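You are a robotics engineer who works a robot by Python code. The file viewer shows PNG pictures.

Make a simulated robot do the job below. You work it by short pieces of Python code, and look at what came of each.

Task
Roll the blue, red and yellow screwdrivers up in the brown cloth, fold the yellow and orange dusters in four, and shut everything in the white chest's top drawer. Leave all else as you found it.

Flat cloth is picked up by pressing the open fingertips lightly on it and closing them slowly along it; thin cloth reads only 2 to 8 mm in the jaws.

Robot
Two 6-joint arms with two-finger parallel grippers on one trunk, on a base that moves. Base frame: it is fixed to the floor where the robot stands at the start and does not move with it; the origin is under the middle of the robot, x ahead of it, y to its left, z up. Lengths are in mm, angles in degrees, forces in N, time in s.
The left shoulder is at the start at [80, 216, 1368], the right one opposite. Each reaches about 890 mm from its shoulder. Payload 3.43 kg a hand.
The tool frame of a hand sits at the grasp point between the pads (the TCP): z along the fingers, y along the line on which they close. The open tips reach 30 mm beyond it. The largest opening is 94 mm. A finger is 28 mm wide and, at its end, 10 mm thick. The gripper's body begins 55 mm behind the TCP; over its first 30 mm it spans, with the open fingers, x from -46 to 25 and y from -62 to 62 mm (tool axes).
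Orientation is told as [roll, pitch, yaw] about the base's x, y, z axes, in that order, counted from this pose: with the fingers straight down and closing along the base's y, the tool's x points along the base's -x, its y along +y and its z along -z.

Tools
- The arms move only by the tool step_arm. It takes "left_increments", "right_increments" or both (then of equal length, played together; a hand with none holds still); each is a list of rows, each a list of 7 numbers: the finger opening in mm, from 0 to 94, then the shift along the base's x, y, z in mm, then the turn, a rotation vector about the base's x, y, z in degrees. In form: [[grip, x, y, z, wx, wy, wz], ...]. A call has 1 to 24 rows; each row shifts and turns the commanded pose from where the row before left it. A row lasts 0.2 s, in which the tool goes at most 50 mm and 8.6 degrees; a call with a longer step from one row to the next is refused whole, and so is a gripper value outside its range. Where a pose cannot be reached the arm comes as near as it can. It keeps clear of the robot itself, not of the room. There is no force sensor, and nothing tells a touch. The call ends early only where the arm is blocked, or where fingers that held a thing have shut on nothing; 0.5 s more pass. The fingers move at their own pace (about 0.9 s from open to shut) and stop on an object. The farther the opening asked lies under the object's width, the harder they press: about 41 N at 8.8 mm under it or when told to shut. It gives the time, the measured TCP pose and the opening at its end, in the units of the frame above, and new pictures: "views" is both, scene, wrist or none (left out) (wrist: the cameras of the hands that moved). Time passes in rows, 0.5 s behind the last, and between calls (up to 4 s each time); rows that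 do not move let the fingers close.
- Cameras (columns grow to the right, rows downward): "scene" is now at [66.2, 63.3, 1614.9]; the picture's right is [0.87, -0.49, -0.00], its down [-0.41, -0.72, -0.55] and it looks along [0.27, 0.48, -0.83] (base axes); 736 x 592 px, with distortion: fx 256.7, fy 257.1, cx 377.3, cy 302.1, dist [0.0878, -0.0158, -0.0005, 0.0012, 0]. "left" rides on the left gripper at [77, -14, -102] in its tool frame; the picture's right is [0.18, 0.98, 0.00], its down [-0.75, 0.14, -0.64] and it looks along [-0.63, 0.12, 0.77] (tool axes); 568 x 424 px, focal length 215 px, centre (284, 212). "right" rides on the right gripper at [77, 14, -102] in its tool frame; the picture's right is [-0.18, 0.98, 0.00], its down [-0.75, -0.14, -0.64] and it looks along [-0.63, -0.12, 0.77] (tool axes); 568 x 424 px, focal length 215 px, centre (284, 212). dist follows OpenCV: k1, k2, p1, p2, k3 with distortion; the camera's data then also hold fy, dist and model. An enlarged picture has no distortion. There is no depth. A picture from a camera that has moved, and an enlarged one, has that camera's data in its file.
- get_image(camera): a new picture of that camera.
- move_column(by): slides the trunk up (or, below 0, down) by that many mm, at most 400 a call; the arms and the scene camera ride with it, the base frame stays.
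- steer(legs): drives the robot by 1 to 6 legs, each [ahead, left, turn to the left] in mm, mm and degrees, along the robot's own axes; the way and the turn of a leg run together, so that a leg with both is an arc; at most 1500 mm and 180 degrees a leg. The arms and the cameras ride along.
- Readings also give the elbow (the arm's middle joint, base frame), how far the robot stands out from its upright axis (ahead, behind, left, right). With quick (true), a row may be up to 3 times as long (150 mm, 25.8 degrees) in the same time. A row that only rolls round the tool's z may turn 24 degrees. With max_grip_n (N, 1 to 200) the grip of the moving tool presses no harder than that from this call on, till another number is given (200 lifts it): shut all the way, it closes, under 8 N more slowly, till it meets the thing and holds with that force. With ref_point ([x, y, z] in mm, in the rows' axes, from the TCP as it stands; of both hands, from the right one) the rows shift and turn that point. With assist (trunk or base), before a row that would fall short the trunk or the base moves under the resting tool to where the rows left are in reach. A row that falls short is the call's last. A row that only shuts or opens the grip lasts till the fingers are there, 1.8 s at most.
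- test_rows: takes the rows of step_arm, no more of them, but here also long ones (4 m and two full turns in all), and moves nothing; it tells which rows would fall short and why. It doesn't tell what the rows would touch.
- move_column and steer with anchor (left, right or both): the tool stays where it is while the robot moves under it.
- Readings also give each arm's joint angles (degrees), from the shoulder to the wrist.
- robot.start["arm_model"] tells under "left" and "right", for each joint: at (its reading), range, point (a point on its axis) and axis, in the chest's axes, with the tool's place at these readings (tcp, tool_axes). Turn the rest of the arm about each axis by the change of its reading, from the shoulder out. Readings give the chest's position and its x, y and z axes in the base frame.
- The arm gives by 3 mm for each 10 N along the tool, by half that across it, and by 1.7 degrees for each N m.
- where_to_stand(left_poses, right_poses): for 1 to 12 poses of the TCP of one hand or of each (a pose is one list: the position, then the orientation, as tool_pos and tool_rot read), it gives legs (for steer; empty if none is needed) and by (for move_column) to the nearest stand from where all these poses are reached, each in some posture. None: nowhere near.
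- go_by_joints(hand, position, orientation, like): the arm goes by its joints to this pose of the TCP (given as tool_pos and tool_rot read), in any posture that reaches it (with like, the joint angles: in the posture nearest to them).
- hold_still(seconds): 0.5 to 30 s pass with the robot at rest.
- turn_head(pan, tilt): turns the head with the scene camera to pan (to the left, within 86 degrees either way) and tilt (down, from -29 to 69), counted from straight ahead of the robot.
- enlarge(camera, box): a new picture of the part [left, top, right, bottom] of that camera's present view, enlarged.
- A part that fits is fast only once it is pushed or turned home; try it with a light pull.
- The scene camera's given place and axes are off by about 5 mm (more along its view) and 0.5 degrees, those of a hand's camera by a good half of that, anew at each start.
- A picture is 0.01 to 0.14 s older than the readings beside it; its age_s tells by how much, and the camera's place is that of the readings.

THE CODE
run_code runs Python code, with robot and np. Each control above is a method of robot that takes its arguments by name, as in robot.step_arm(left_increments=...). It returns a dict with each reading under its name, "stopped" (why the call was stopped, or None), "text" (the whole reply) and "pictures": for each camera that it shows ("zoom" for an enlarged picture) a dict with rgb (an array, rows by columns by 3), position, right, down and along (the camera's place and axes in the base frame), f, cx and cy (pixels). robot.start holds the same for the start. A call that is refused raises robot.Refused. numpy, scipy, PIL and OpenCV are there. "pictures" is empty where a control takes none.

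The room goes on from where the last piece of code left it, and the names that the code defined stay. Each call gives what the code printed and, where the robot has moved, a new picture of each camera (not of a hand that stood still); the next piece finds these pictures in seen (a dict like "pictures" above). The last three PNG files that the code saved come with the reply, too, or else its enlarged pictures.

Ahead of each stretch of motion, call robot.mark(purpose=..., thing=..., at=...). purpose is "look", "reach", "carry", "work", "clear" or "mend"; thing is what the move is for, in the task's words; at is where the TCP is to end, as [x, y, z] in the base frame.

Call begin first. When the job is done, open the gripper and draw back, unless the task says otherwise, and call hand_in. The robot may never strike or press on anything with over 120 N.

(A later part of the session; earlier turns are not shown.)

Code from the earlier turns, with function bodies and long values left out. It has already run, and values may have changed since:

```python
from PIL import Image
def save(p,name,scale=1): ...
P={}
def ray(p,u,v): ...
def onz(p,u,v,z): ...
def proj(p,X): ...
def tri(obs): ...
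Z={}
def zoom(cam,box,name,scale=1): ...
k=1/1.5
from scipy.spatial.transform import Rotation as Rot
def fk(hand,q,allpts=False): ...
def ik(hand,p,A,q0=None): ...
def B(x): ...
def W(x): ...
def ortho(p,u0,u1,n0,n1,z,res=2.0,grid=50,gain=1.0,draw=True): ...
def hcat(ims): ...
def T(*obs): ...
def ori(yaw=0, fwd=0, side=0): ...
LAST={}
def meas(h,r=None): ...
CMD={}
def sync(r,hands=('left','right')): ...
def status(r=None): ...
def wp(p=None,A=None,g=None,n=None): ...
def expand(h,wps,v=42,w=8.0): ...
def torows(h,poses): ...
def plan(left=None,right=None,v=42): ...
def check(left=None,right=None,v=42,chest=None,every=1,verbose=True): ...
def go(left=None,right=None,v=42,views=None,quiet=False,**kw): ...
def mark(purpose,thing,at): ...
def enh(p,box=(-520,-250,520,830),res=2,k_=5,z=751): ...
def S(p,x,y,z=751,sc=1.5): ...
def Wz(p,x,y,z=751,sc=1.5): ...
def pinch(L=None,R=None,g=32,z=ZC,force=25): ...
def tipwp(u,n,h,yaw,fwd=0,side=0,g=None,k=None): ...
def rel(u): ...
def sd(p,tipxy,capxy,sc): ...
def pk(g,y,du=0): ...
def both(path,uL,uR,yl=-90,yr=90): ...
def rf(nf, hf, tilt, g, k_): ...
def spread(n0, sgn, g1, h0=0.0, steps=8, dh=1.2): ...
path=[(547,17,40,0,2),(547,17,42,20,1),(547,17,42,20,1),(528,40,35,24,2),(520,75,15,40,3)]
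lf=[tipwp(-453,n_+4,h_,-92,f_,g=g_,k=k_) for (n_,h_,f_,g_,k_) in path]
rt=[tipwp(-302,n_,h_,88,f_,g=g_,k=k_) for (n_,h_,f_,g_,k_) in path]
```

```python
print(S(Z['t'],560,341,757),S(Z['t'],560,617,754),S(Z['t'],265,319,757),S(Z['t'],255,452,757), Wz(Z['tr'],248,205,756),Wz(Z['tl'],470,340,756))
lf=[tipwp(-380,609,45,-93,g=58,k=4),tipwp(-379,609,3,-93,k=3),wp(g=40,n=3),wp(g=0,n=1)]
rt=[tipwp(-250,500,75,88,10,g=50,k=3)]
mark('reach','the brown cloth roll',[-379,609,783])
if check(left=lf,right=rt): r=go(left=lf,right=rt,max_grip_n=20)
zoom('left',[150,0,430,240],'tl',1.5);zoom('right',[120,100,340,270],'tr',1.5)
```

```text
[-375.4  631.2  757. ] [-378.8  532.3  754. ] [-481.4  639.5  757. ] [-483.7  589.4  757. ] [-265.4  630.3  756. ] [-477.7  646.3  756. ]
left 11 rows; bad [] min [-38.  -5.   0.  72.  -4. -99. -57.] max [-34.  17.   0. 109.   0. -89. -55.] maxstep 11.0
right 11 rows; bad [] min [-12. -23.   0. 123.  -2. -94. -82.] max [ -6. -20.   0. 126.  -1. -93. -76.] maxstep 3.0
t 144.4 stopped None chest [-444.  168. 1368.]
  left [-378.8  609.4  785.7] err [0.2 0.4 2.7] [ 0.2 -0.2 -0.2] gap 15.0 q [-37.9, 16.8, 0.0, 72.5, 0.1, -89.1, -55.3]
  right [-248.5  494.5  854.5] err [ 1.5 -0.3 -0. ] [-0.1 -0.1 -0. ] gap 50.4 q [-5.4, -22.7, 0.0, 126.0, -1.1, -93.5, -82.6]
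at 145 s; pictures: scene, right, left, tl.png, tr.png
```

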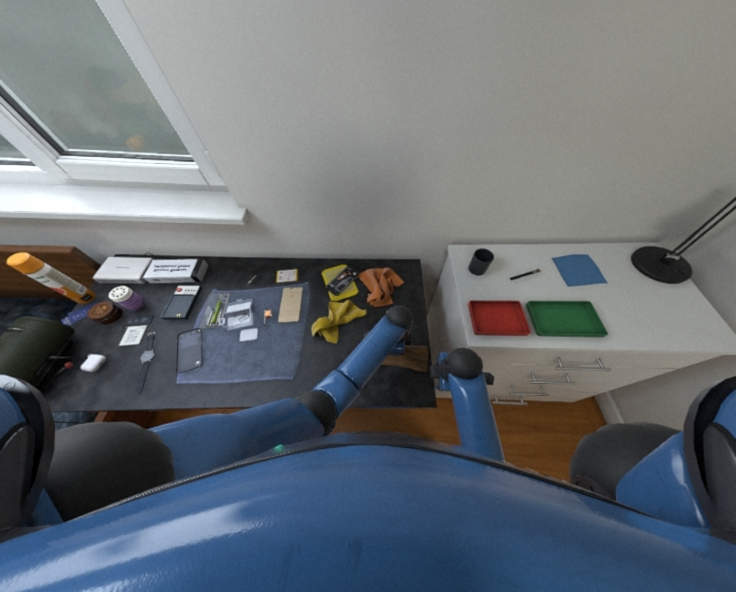

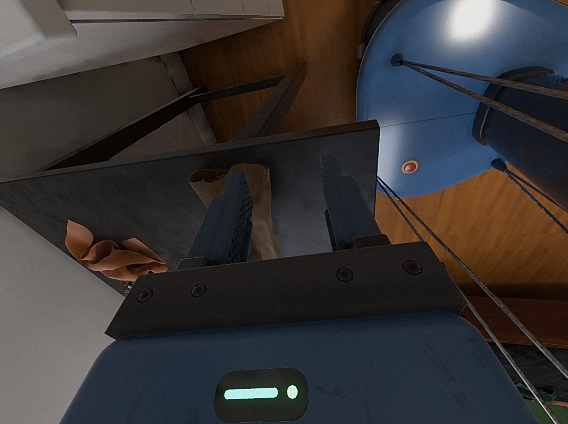

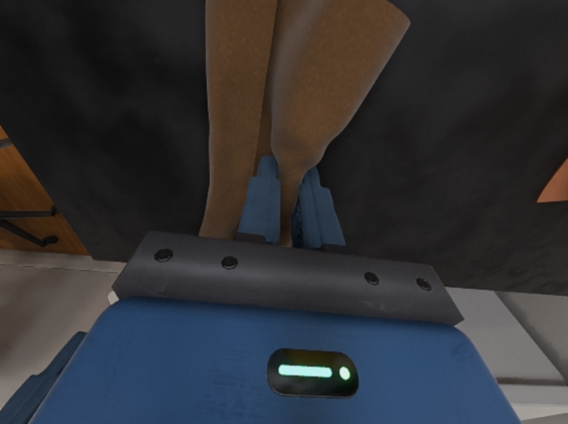

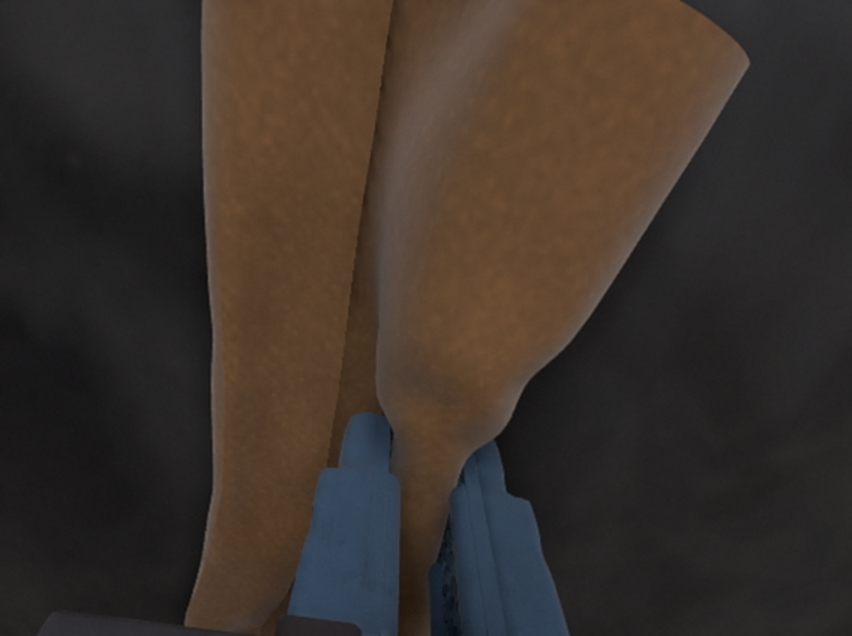

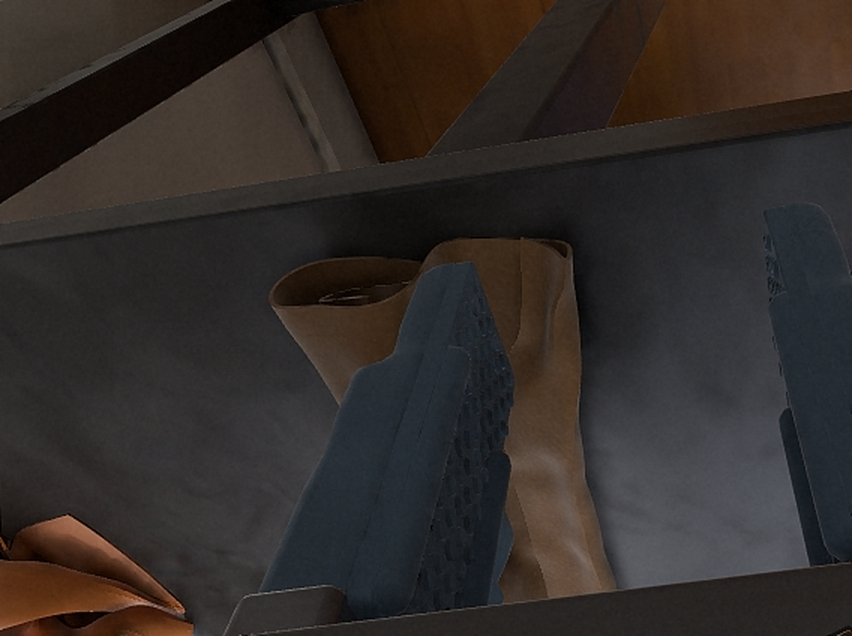

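```python
zoom('scene',[350,325,445,390],'t',1.5)
zoom('right',[175,150,255,210],'tr',2)
a_=np.array(Image.open('tr.png')).astype(float); Image.fromarray(np.clip((a_-5)*3,0,255).astype(np.uint8)).save('tr.png')
zoom('left',[240,130,360,250],'tl',2)
```

```text
at 145 s; pictures: t.png, tr.png, tl.png
```

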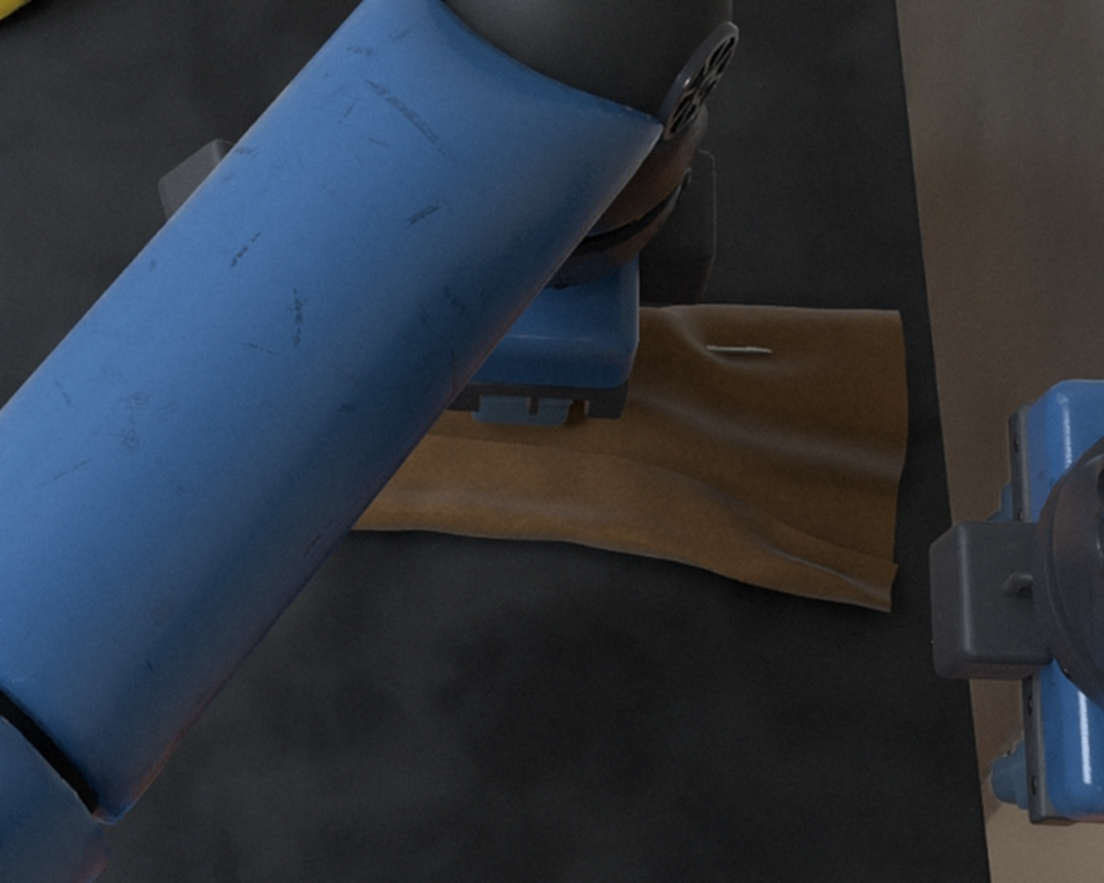

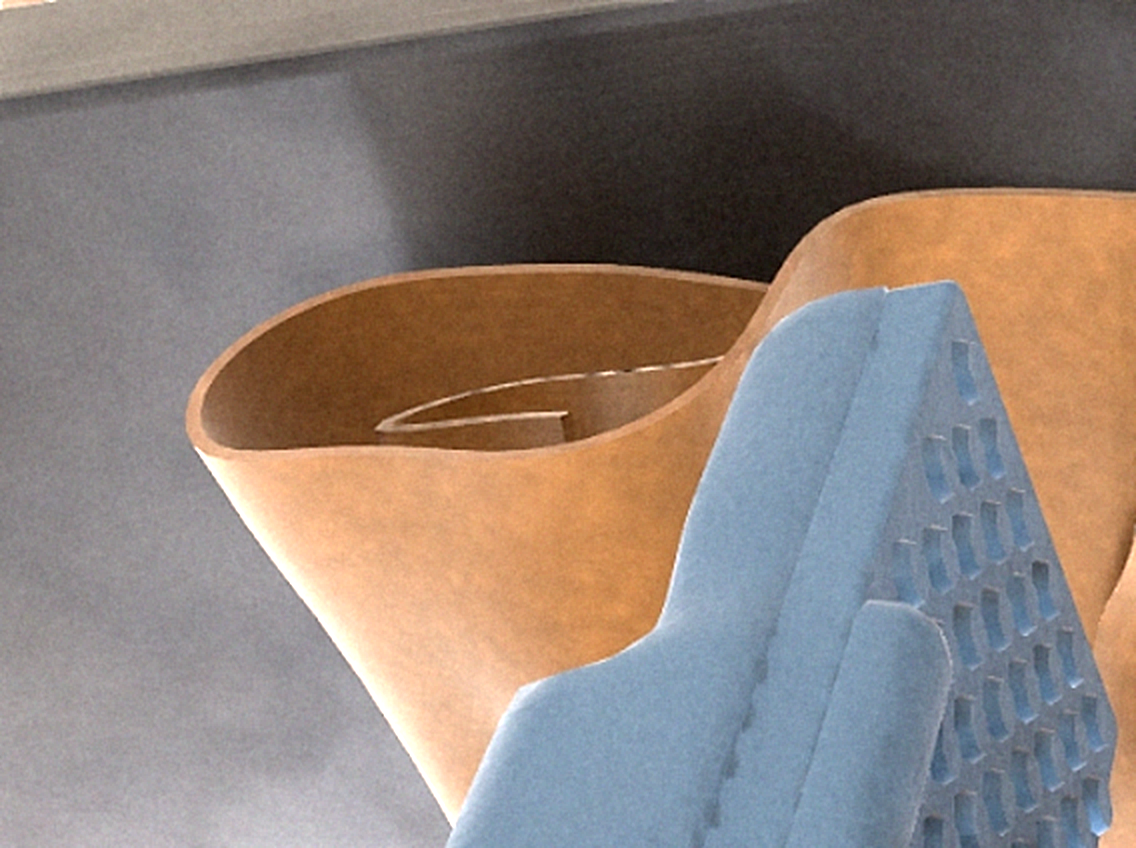

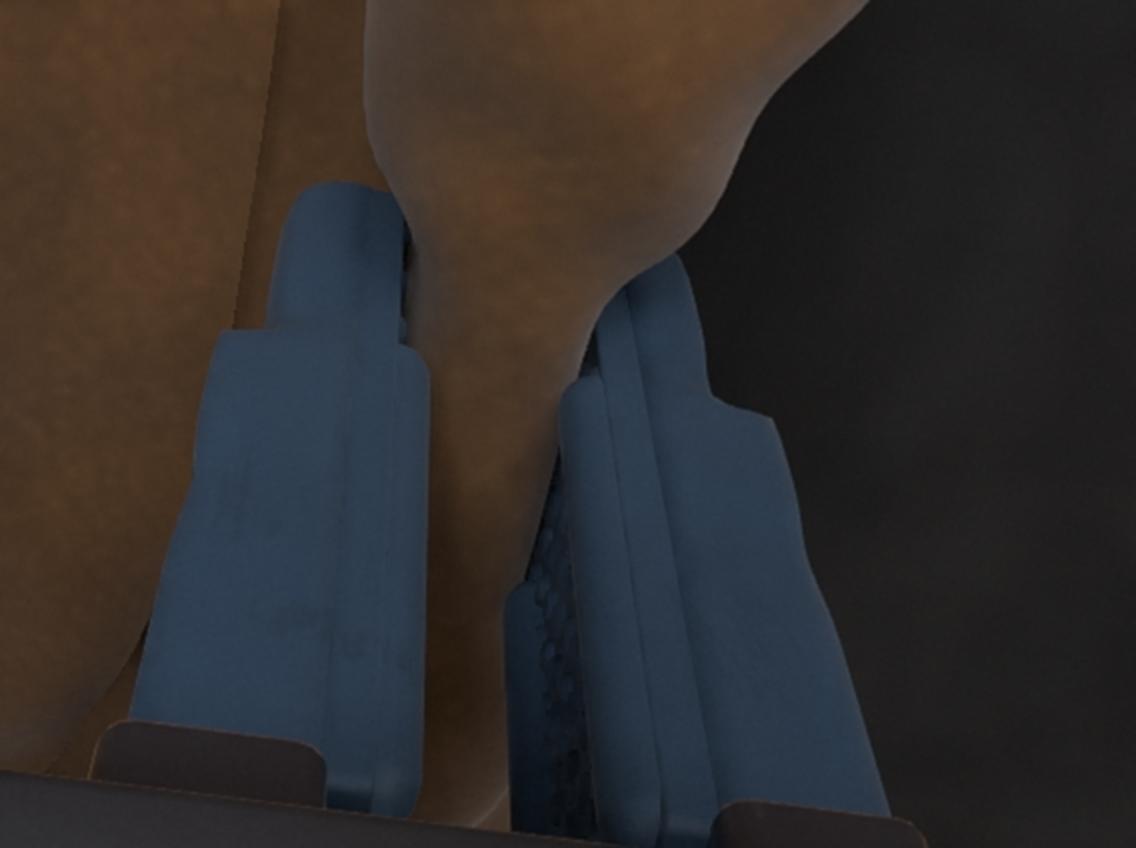

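```python
lf=[tipwp(-385,603,40,-93,8,k=2),tipwp(-450,570,80,-91,22,k=3),tipwp(-840,505,75,-90,35,k=9)]
mark('carry','the brown cloth roll',[-840,475,790])
if check(left=lf): r=go(left=lf)
zoom('scene',[190,335,310,420],'t',1.5)
```

```text
left 14 rows; bad [] min [ -42.  -31.    0.   80.  -14.  -91. -148.] max [ 56.  14.   0. 126.  29. -66. -51.] maxstep 17.0
t 147.5 stopped None chest [-444.  169. 1368.]
  left [-708.9  511.8  852.1] err [131.1  24.    2.5] [-4.4  0.2 -0.2] gap 13.9 q [17.0, -30.7, 0.0, 125.8, 9.3, -65.9, -108.9]
  right [-248.6  495.1  854.5] err [ 1.4  0.3 -0. ] [-0.2 -0.1 -0. ] gap 50.4 q [-5.4, -22.7, 0.0, 126.0, -1.1, -93.6, -82.6]
at 148 s; pictures: scene, left, t.png
```

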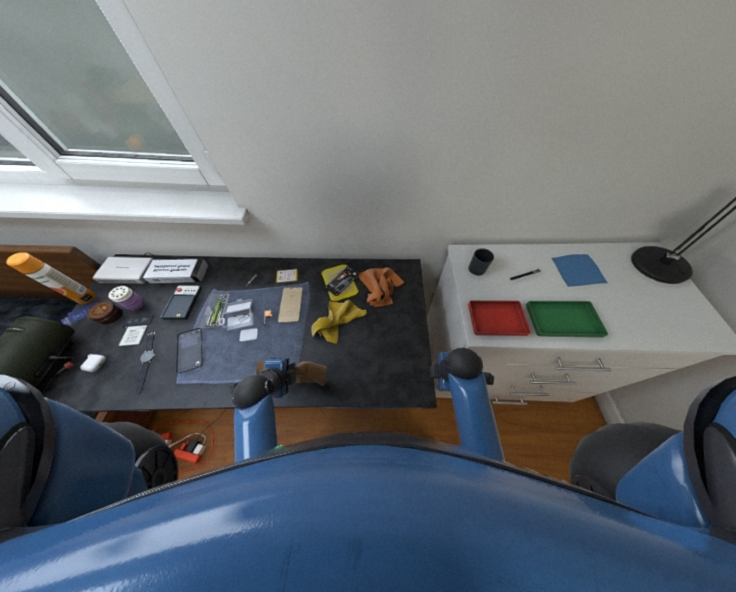

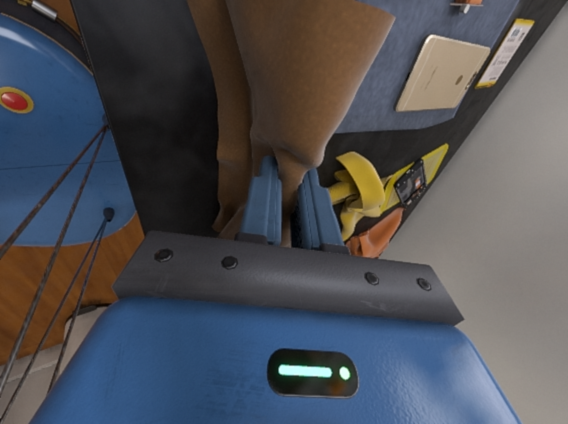

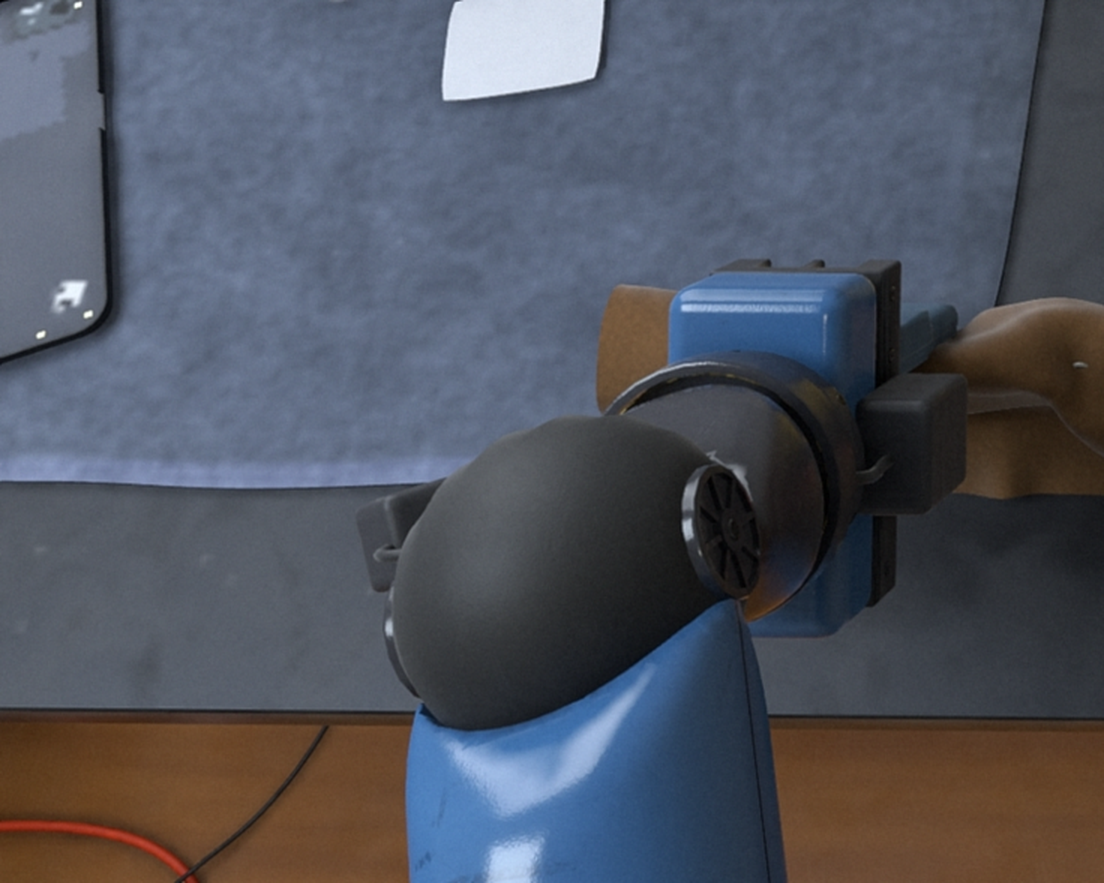

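```python
print(r['text']); print([k_ for k_ in r])
zoom('scene',[270,345,340,400],'t',1.5)
P['k']=robot.get_image(camera='right')['pictures']['right']
zoom('right',[270,190,370,265],'tr',1.5)
```

```text
t: 147.5
left_tool_pos: [-335.6, 807.4, 852.1]
left_tool_rot: [30.6, 0.2, -31.8]
left_finger_gap: 13.9
left_joint angles: [17.0, -30.7, 0.0, 125.8, 9.3, -65.9, -108.9]
left_elbow: [-470.0, 409.0, 1038.0]
left hand out of reach, approached as far as the arm can: row 12 (row 12: the arm would meet the robot's body; short by 44.0 mm and 1.0 degrees)
right_tool_pos: [47.7, 551.9, 854.5]
right_tool_rot: [-9.8, -0.2, 146.4]
right_finger_gap: 50.4
right_joint angles: [-5.4, -22.7, 0.0, 126.0, -1.1, -93.6, -82.6]
right_elbow: [-111.0, 237.0, 1019.0]
left joints allow a turn about the tool's z of: [60.0, 0.0]
trunk travel left (down, up): [-699.0, 141.0]
robot x, y, heading: [-293.0, 375.3, 58.2]
stands out: [370.0, 370.0, 370.0, 320.0]
chest position: [-290.0, 376.6, 1367.8]
chest axes: [[0.5232, 0.8522, -0.0001], [-0.8522, 0.5232, -0.0003], [-0.0002, 0.0002, 1.0]]
head pan, tilt: [0.1, 57.9]
['stopped', 'text', 't', 'left_tool_pos', 'left_tool_rot', 'left_finger_gap', 'left_joint angles', 'left_elbow', 'left hand out of reach, approached as far as the arm can', 'right_tool_pos', 'right_tool_rot', 'right_finger_gap', 'right_joint angles', 'right_elbow', "left joints allow a turn about the tool's z of", 'trunk travel left (down, up)', 'robot x, y, heading', 'stands out', 'chest position', 'chest axes', 'head pan, tilt', 'pictures']
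at 148 s; pictures: t.png, tr.png
```

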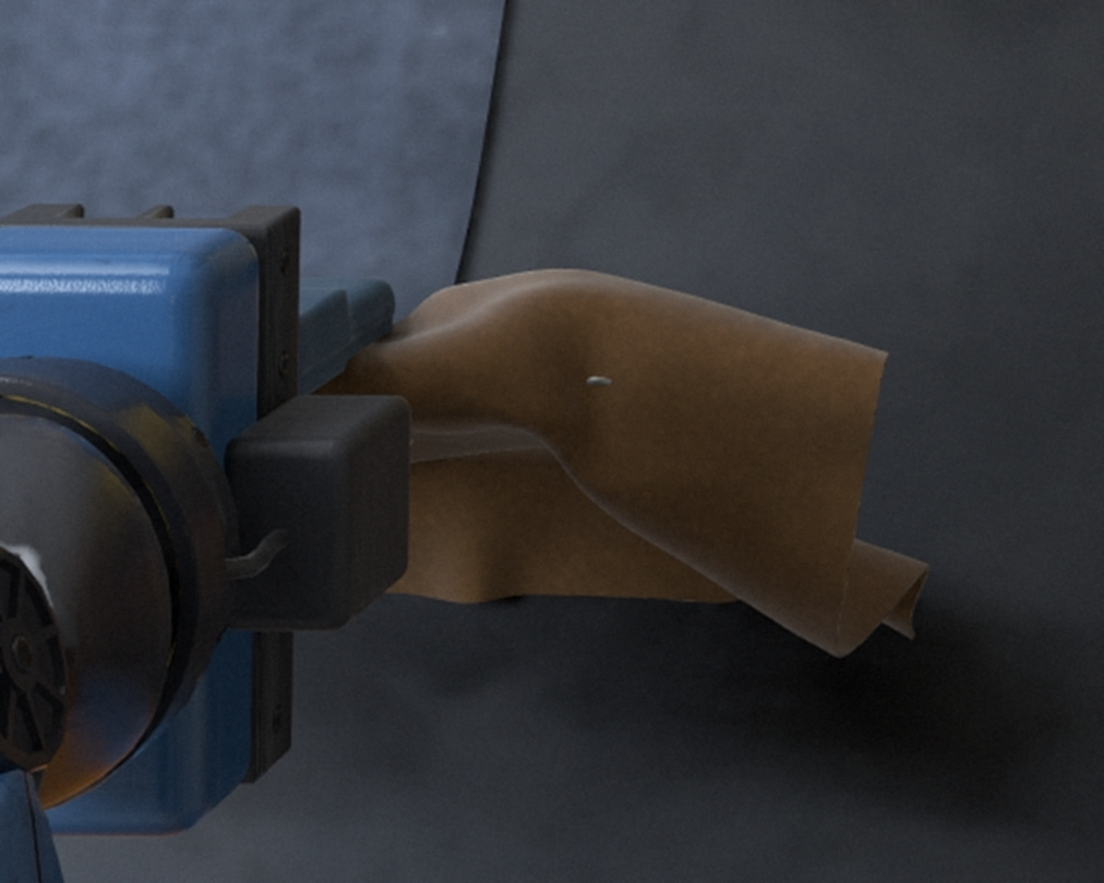

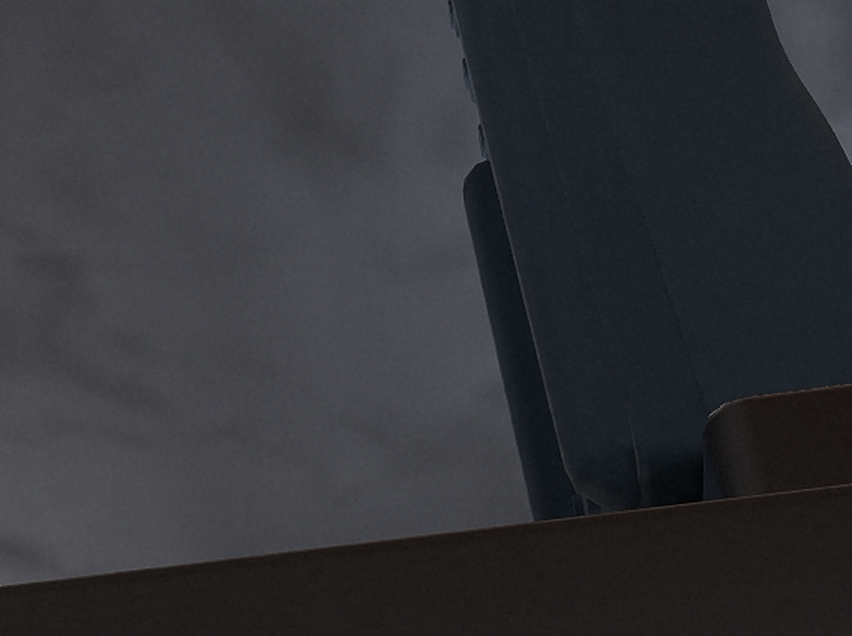

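```python
sync(r,['left'])
def short(r): return [k_+': '+str(r[k_]) for k_ in r if 'out of reach' in k_ or 'blocked' in k_]
def go(left=None,right=None,v=42,views=None,quiet=False,test=True,**kw):
    ps,n=plan(left,right,v)
    nch=int(np.ceil(n/24)); cuts=np.linspace(0,n,nch+1).round().astype(int)
    for a_,b_ in zip(cuts[:-1],cuts[1:]):
        args={h+'_increments':torows(h,ps[h][a_:b_]) for h in ps}
        if test:
            t=robot.test_rows(**args)
            if 'short' in t['text'].replace('no row falls short','').replace('none falls short','') and not all_ok(t):
                print('TEST',t['text']); raise RuntimeError('rows would fall short')
        if views and b_==n: args['views']=views
        r=robot.step_arm(**args,**kw)
        for h in ps: CMD[h]=list(ps[h][b_-1])
        LAST.update({k:v_ for k,v_ in r.items() if k!='pictures'})
        if r['stopped'] or short(r):
            print('STOPPED',r['stopped'],short(r)); status(); sync(r,list(ps)); raise RuntimeError('stopped')
    if not quiet: status()
    return r
def trows(left=None,right=None,v=42):
    ps,n=plan(left,right,v)
    t=robot.test_rows(**{h+'_increments':torows(h,ps[h][:24]) for h in ps}); print(n,t['text']); return t
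for z in (760,770,780,790): print(z,S(Z['t'],560,598,z))
p_,A_=meas('left'); print('tip',p_+30*A_[:,2])
lf=[tipwp(-835,640,75,-90,35),tipwp(-835,630,50,-90,40),tipwp(-835,600,22,-90,20),tipwp(-835,590,4,-90,-10),tipwp(-835,595,12,-90,-40)]
t=trows(left=lf); print(t.keys()); check(left=lf)
hcat([ortho(P['fS'],-1150,-650,410,850,751,1.6,gain=1.2)]).save('o.png')
```

```text
760 [-673.3  499.1  760. ]
770 [-670.5  496.4  770. ]
780 [-667.8  493.8  780. ]
790 [-665.1  491.1  790. ]
tip [-708.9  527.1  826.3]
16 left hand would fall short: row 1, 2, 3, 4, 5, 13, 14, 15, 16 (row 1: the arm would meet the robot's body; short by 42.0 mm and 1.0 degrees; another posture of the arm reaches the last pose; with assist the robot looks for a place from which the rows are in reach)
dict_keys(['stopped', 'text', 'left hand would fall short', 'pictures'])
left 16 rows; bad [] min [  19.  -25.    0.   28.  -13. -108. -134.] max [  37.   38.    0.  122.   26.  -61. -108.] maxstep 22.0
at 148 s; pictures: scene, o.png
```

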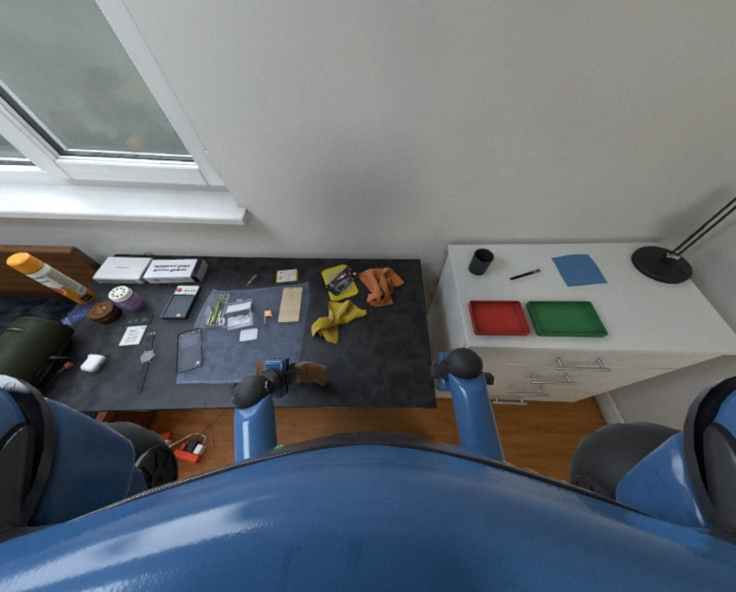

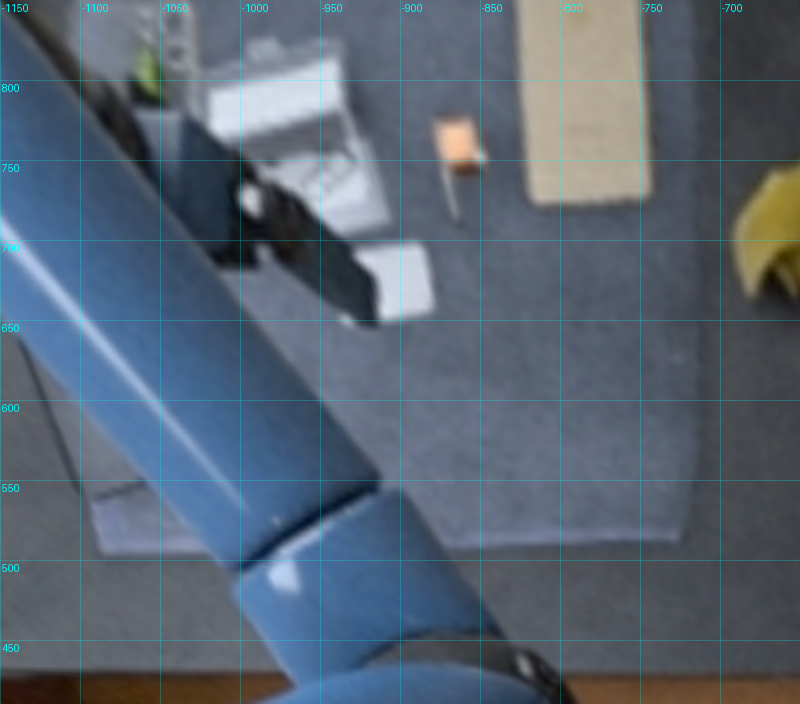

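```python
def all_ok(t): return not any('fall short' in k_ for k_ in t)
lf=[tipwp(-720,575,90,-70,20,-8,k=3),tipwp(-790,590,98,-30,8,-30,k=5),tipwp(-860,585,98,0,0,-52,k=5)]
t=trows(left=lf); check(left=lf)
lf2=lf+[tipwp(-790,585,60,0,0,-50,k=3),tipwp(-770,585,6,0,0,-10,k=5),tipwp(-785,585,12,0,0,40,k=3)]
ps,n=plan(left=lf2); 
print(robot.test_rows(left_increments=torows('left',ps['left']))['text'])
mark('carry','the brown cloth roll',[-780,585,790])
if all_ok(t):
    r=go(left=lf)
    zoom('scene',[215,310,335,410],'t',1.5)
```

```text
13 every row is in reach
left 13 rows; bad [] min [  2. -26.   0.  98. -52. -95. -95.] max [ 12.  -3.   0. 125.   3. -71.  -5.] maxstep 11.0
every row is in reach
Traceback (most recent call last):
  File "code57", line 10, in <module>
    r=go(left=lf)
  File "code56", line 14, in go
    r=robot.step_arm(**args,**kw)
Refused: row 4 steps farther than a row can; nothing moved
at 148 s; pictures: scene
```

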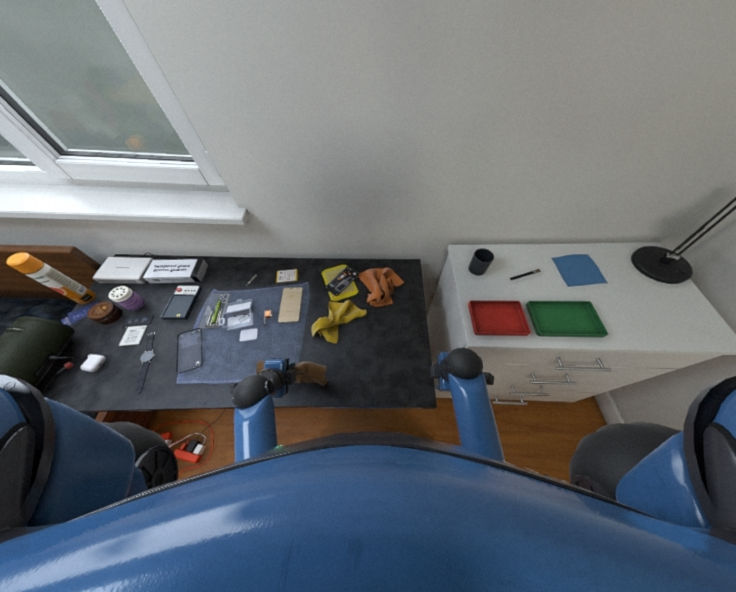

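```python
def expand(h,wps,v=42,w=8.0):
    p,A,g=CMD[h]; out=[]
    for k_ in wps:
        p2=p if k_['p'] is None else np.array(k_['p'],float); A2=A if k_['A'] is None else k_['A']; g2=g if k_['g'] is None else k_['g']
        rv=Rot.from_matrix(A2@A.T).as_rotvec(); dd=np.linalg.norm(p2-p); aa=np.degrees(np.linalg.norm(rv))
        n=max(k_['n'],int(np.ceil(max(dd/49.5,aa/8.5)))) if k_['n'] else max(1,int(np.ceil(max(dd/v,aa/w))))
        for i in range(1,n+1):
            s_=i/n; out.append((p+(p2-p)*s_,Rot.from_rotvec(rv*s_).as_matrix()@A,g+(g2-g)*s_))
        p,A,g=p2,A2,g2
    return out
r=go(left=lf)
zoom('scene',[215,310,335,410],'t',1.5)
```

```text
t 151.0 stopped None chest [-444.  169. 1368.]
  left [-836.3  585.1  866.5] err [0.  0.1 0. ] [-0.1  0.1 -0.1] gap 13.5 q [2.5, -3.1, 0.0, 97.7, -52.1, -90.8, -5.3]
  right [-248.2  494.7  854.3] err [ 1.8 -0.1 -0.2] [-0.2 -0.1 -0. ] gap 50.4 q [-5.4, -22.7, 0.0, 126.1, -1.1, -93.5, -82.7]
at 151 s; pictures: scene, left, t.png
```

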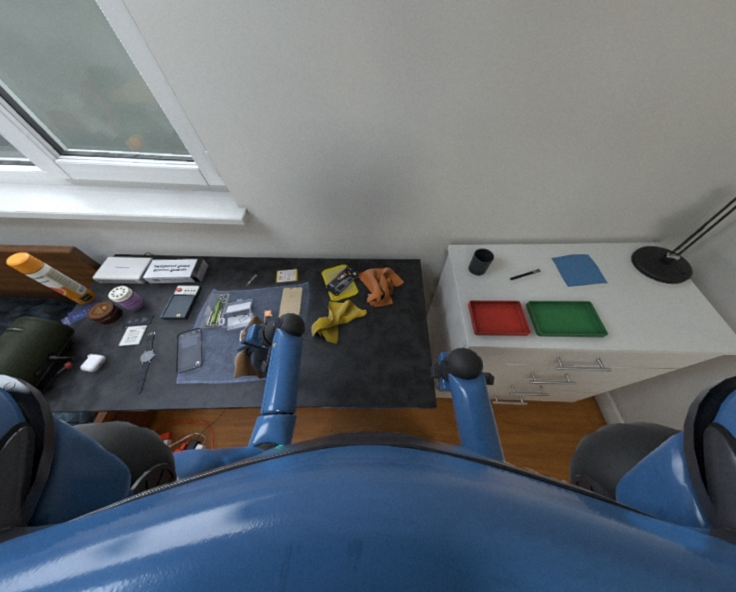

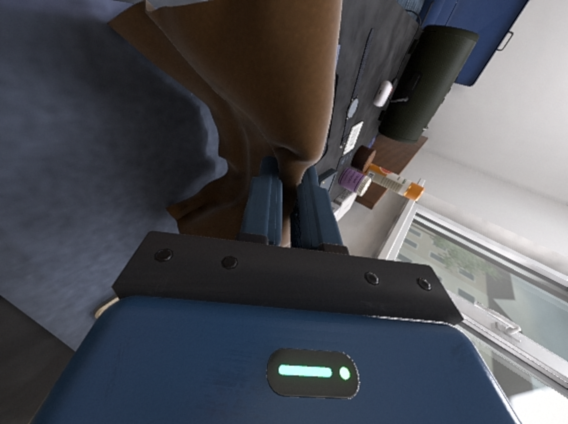

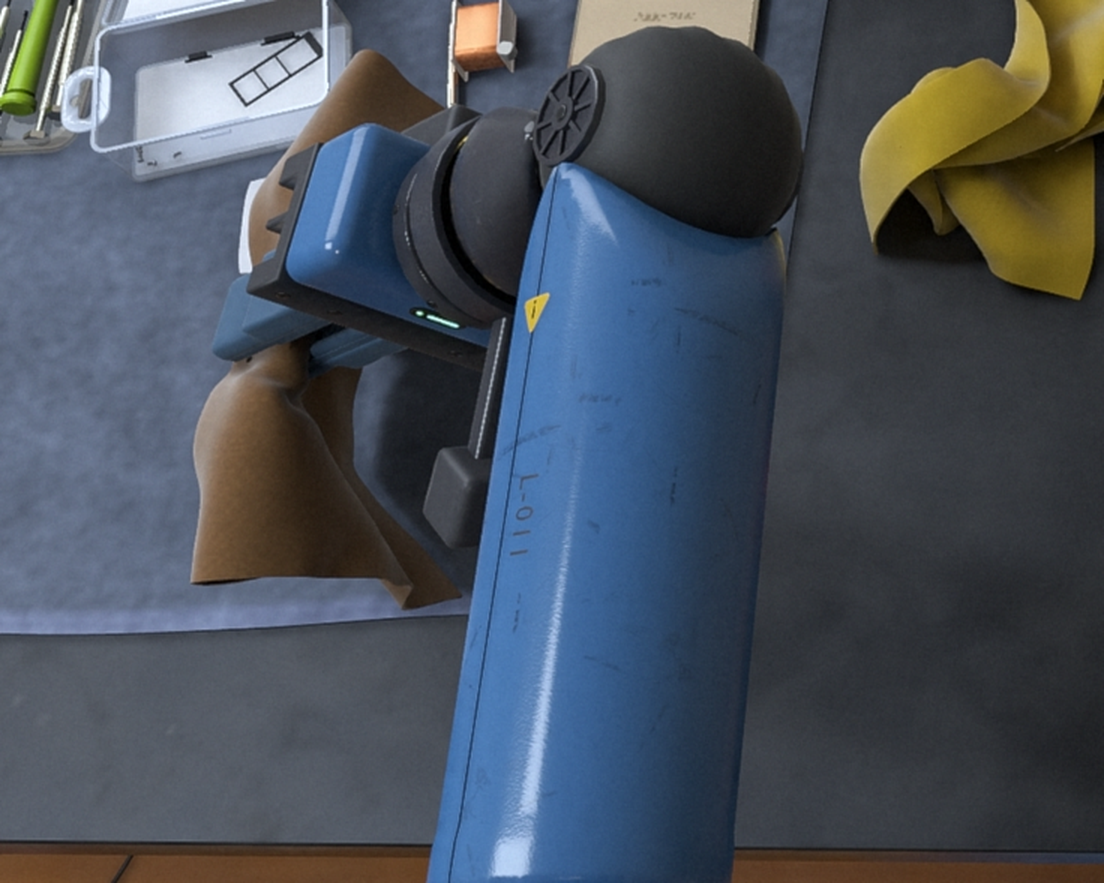

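```python
L=seen['left'];t_=Z['t']
print('near corner',T((t_,462*k,598*k),(L,110,22)))
print('kink',T((t_,404*k,609*k),(L,145,1)))
print('mid',T((t_,353*k,465*k),(L,208,100)), T((t_,357*k,400*k),(L,219,150)))
for z in (775,790,805): print(z,Wz(L,168,205,z,1),Wz(L,227,168,z,1))
zoom('left',[80,0,380,240],'tl',2)
a_=np.array(Image.open('tl.png')).astype(float); Image.fromarray(np.clip(a_*2.5,0,255).astype(np.uint8)).save('tl.png')
```

```text
near corner (array([-822.8,  522.7,  725.3]), [0.8, 0.8])
kink (array([-829.7,  509.1,  757.8]), [0.5, 0.5])
mid (array([-853.6,  556.2,  776.5]), [1.3, 1.3]) (array([-843.5,  576.3,  802.8]), [3.8, 3.8])
775 [-811.7  631.9  775. ] [-873.   617.2  775. ]
790 [-805.   618.9  790. ] [-859.9  605.8  790. ]
805 [-798.3  605.9  805. ] [-846.7  594.4  805. ]
at 153 s; pictures: tl.png
```

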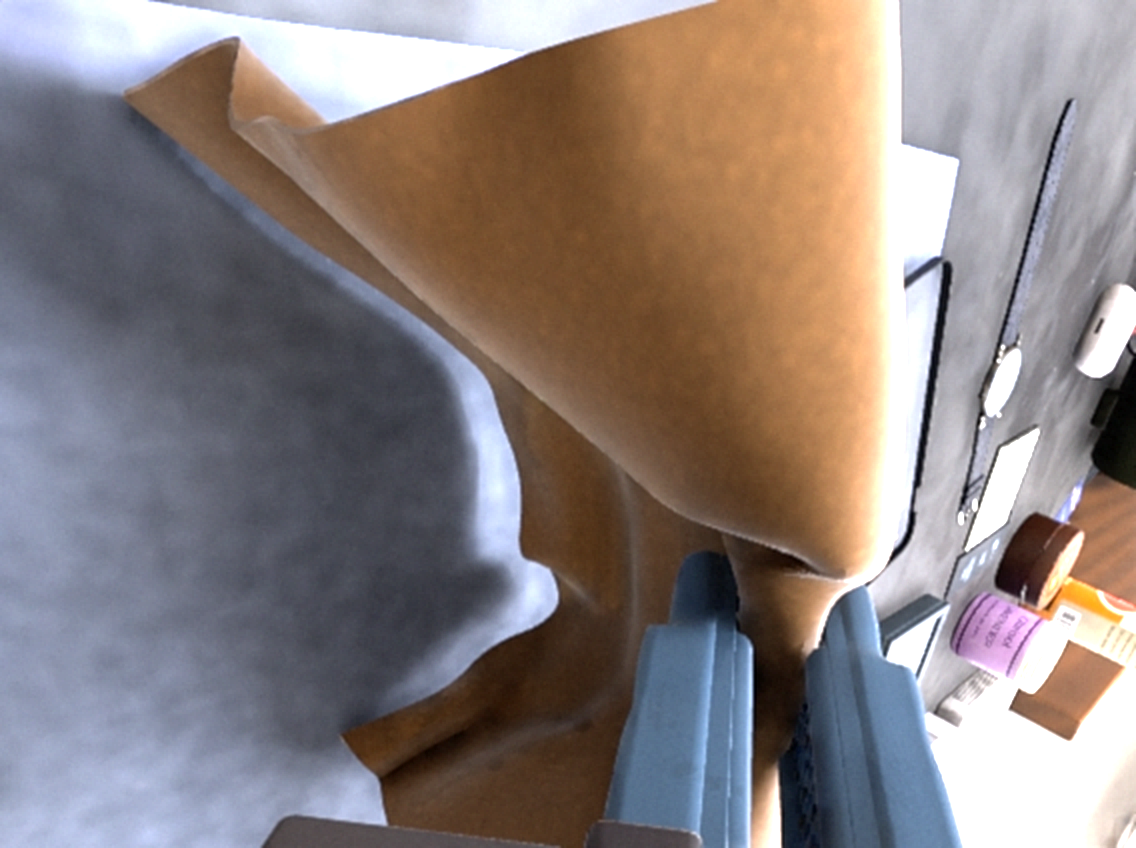

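```python
lf=[tipwp(-815,585,93,0,0,-52,k=2),tipwp(-775,585,76,0,0,-52,k=2),tipwp(-748,585,45,0,0,-45,k=2),tipwp(-738,585,22,0,0,-25,k=3)]
mark('work','the brown cloth roll',lf[-1]['p'])
r=go(left=lf)
zoom('scene',[235,310,345,410],'t',1.5)
zoom('left',[130,0,470,255],'tl',1.8)
```

```text
t 155.5 stopped None chest [-444.  169. 1368.]
  left [-725.2  585.5  799.1] err [ 0.1  0.5 -0.1] [-0.1 -0.2 -0.1] gap 13.5 q [-3.6, -2.9, 0.0, 96.2, -24.9, -94.5, 1.7]
  right [-248.4  494.7  854.4] err [ 1.6 -0.1 -0.1] [-0.2 -0.1 -0. ] gap 50.4 q [-5.4, -22.7, 0.0, 126.1, -1.1, -93.5, -82.7]
at 156 s; pictures: scene, left, t.png, tl.png
```

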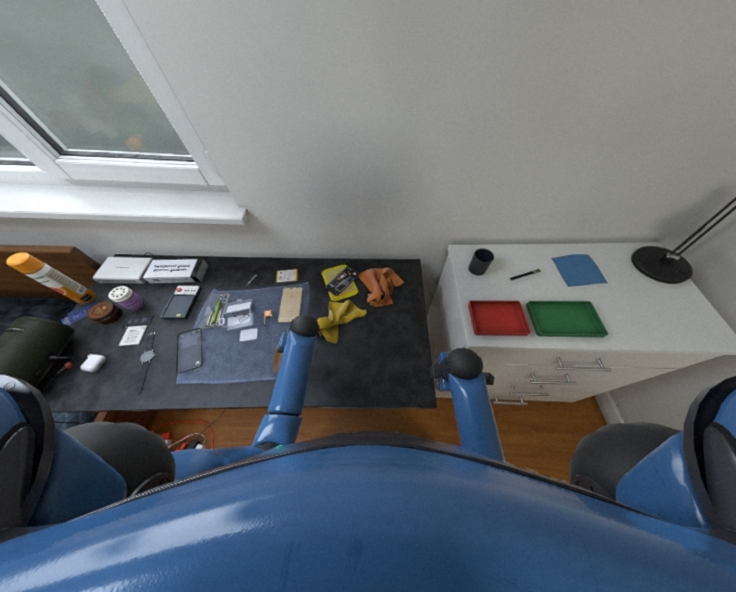

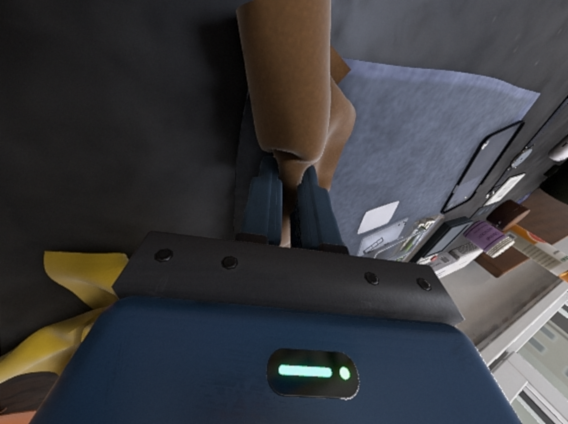

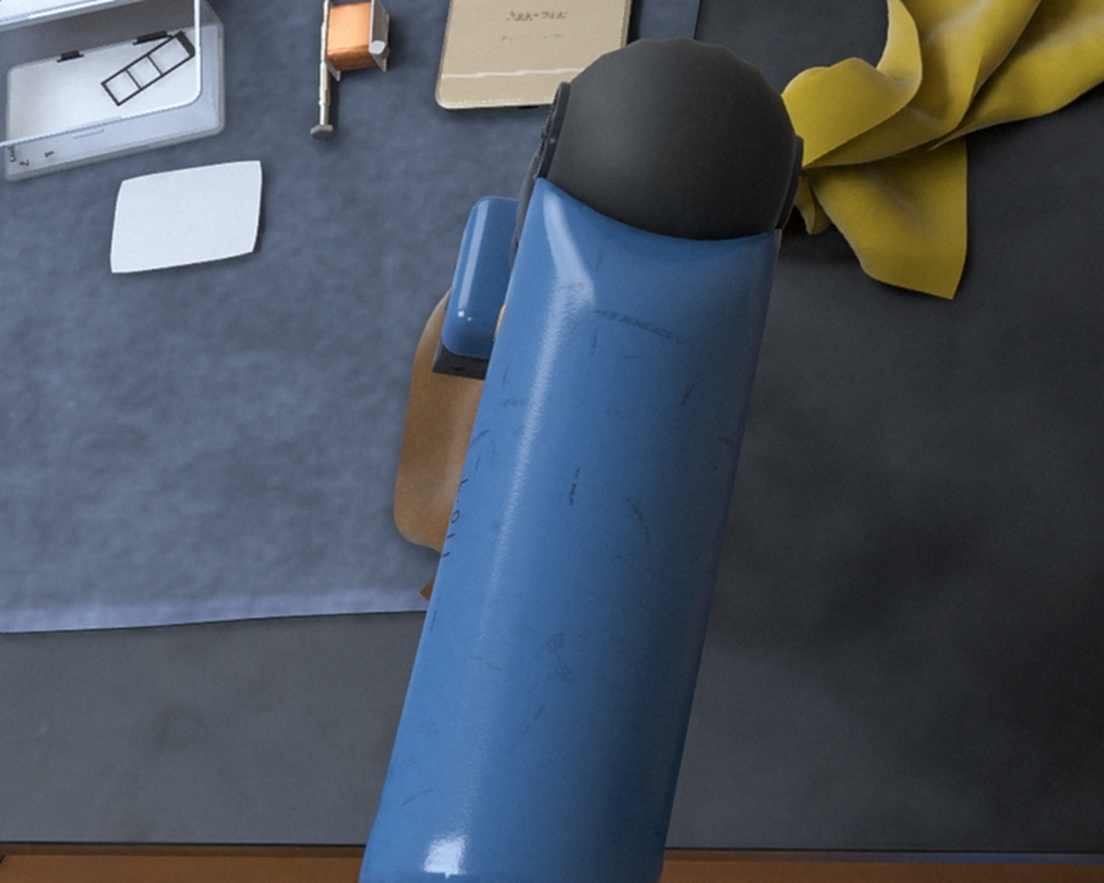

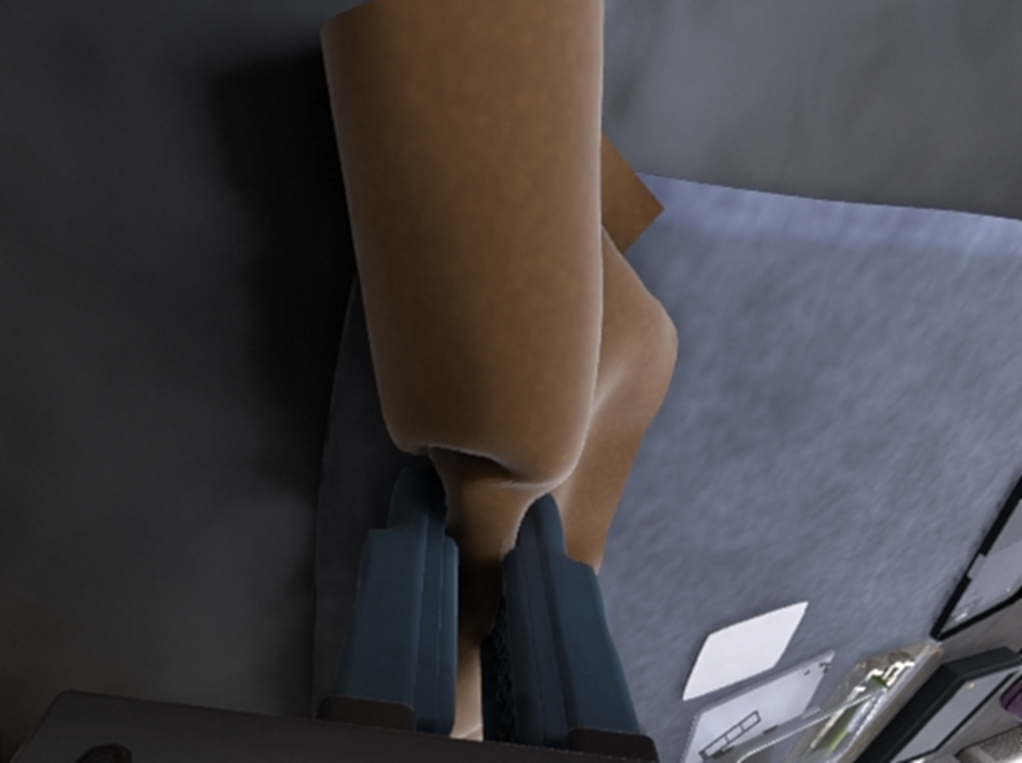

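```python
lf=[tipwp(-738,585,11,0,0,0,k=3),tipwp(-746,585,17,0,0,45,k=6),tipwp(-746,585,18,0,0,45,g=18,k=1),tipwp(-745,585,21,0,0,45,g=26,k=2),
    tipwp(-775,585,23,0,0,45,k=3),tipwp(-805,585,34,0,0,42,k=2),tipwp(-830,580,85,0,0,20,g=40,k=3)]
mark('work','the brown cloth roll',lf[1]['p'])
r=go(left=lf)
zoom('scene',[235,310,345,410],'t',1.5)
zoom('left',[100,20,400,245],'tl',1.8)
```

```text
t 160.7 stopped None chest [-444.  169. 1368.]
  left [-839.8  579.7  863.1] err [ 0.5 -0.3 -0.1] [0.2 0.1 0. ] gap 40.3 q [37.0, 9.6, 0.0, 94.1, 17.5, -114.8, -31.3]
  right [-248.1  494.7  854.3] err [ 1.9 -0.  -0.2] [-0.2 -0.1 -0. ] gap 50.4 q [-5.4, -22.7, 0.0, 126.0, -1.1, -93.5, -82.7]
at 161 s; pictures: scene, left, t.png, tl.png
```

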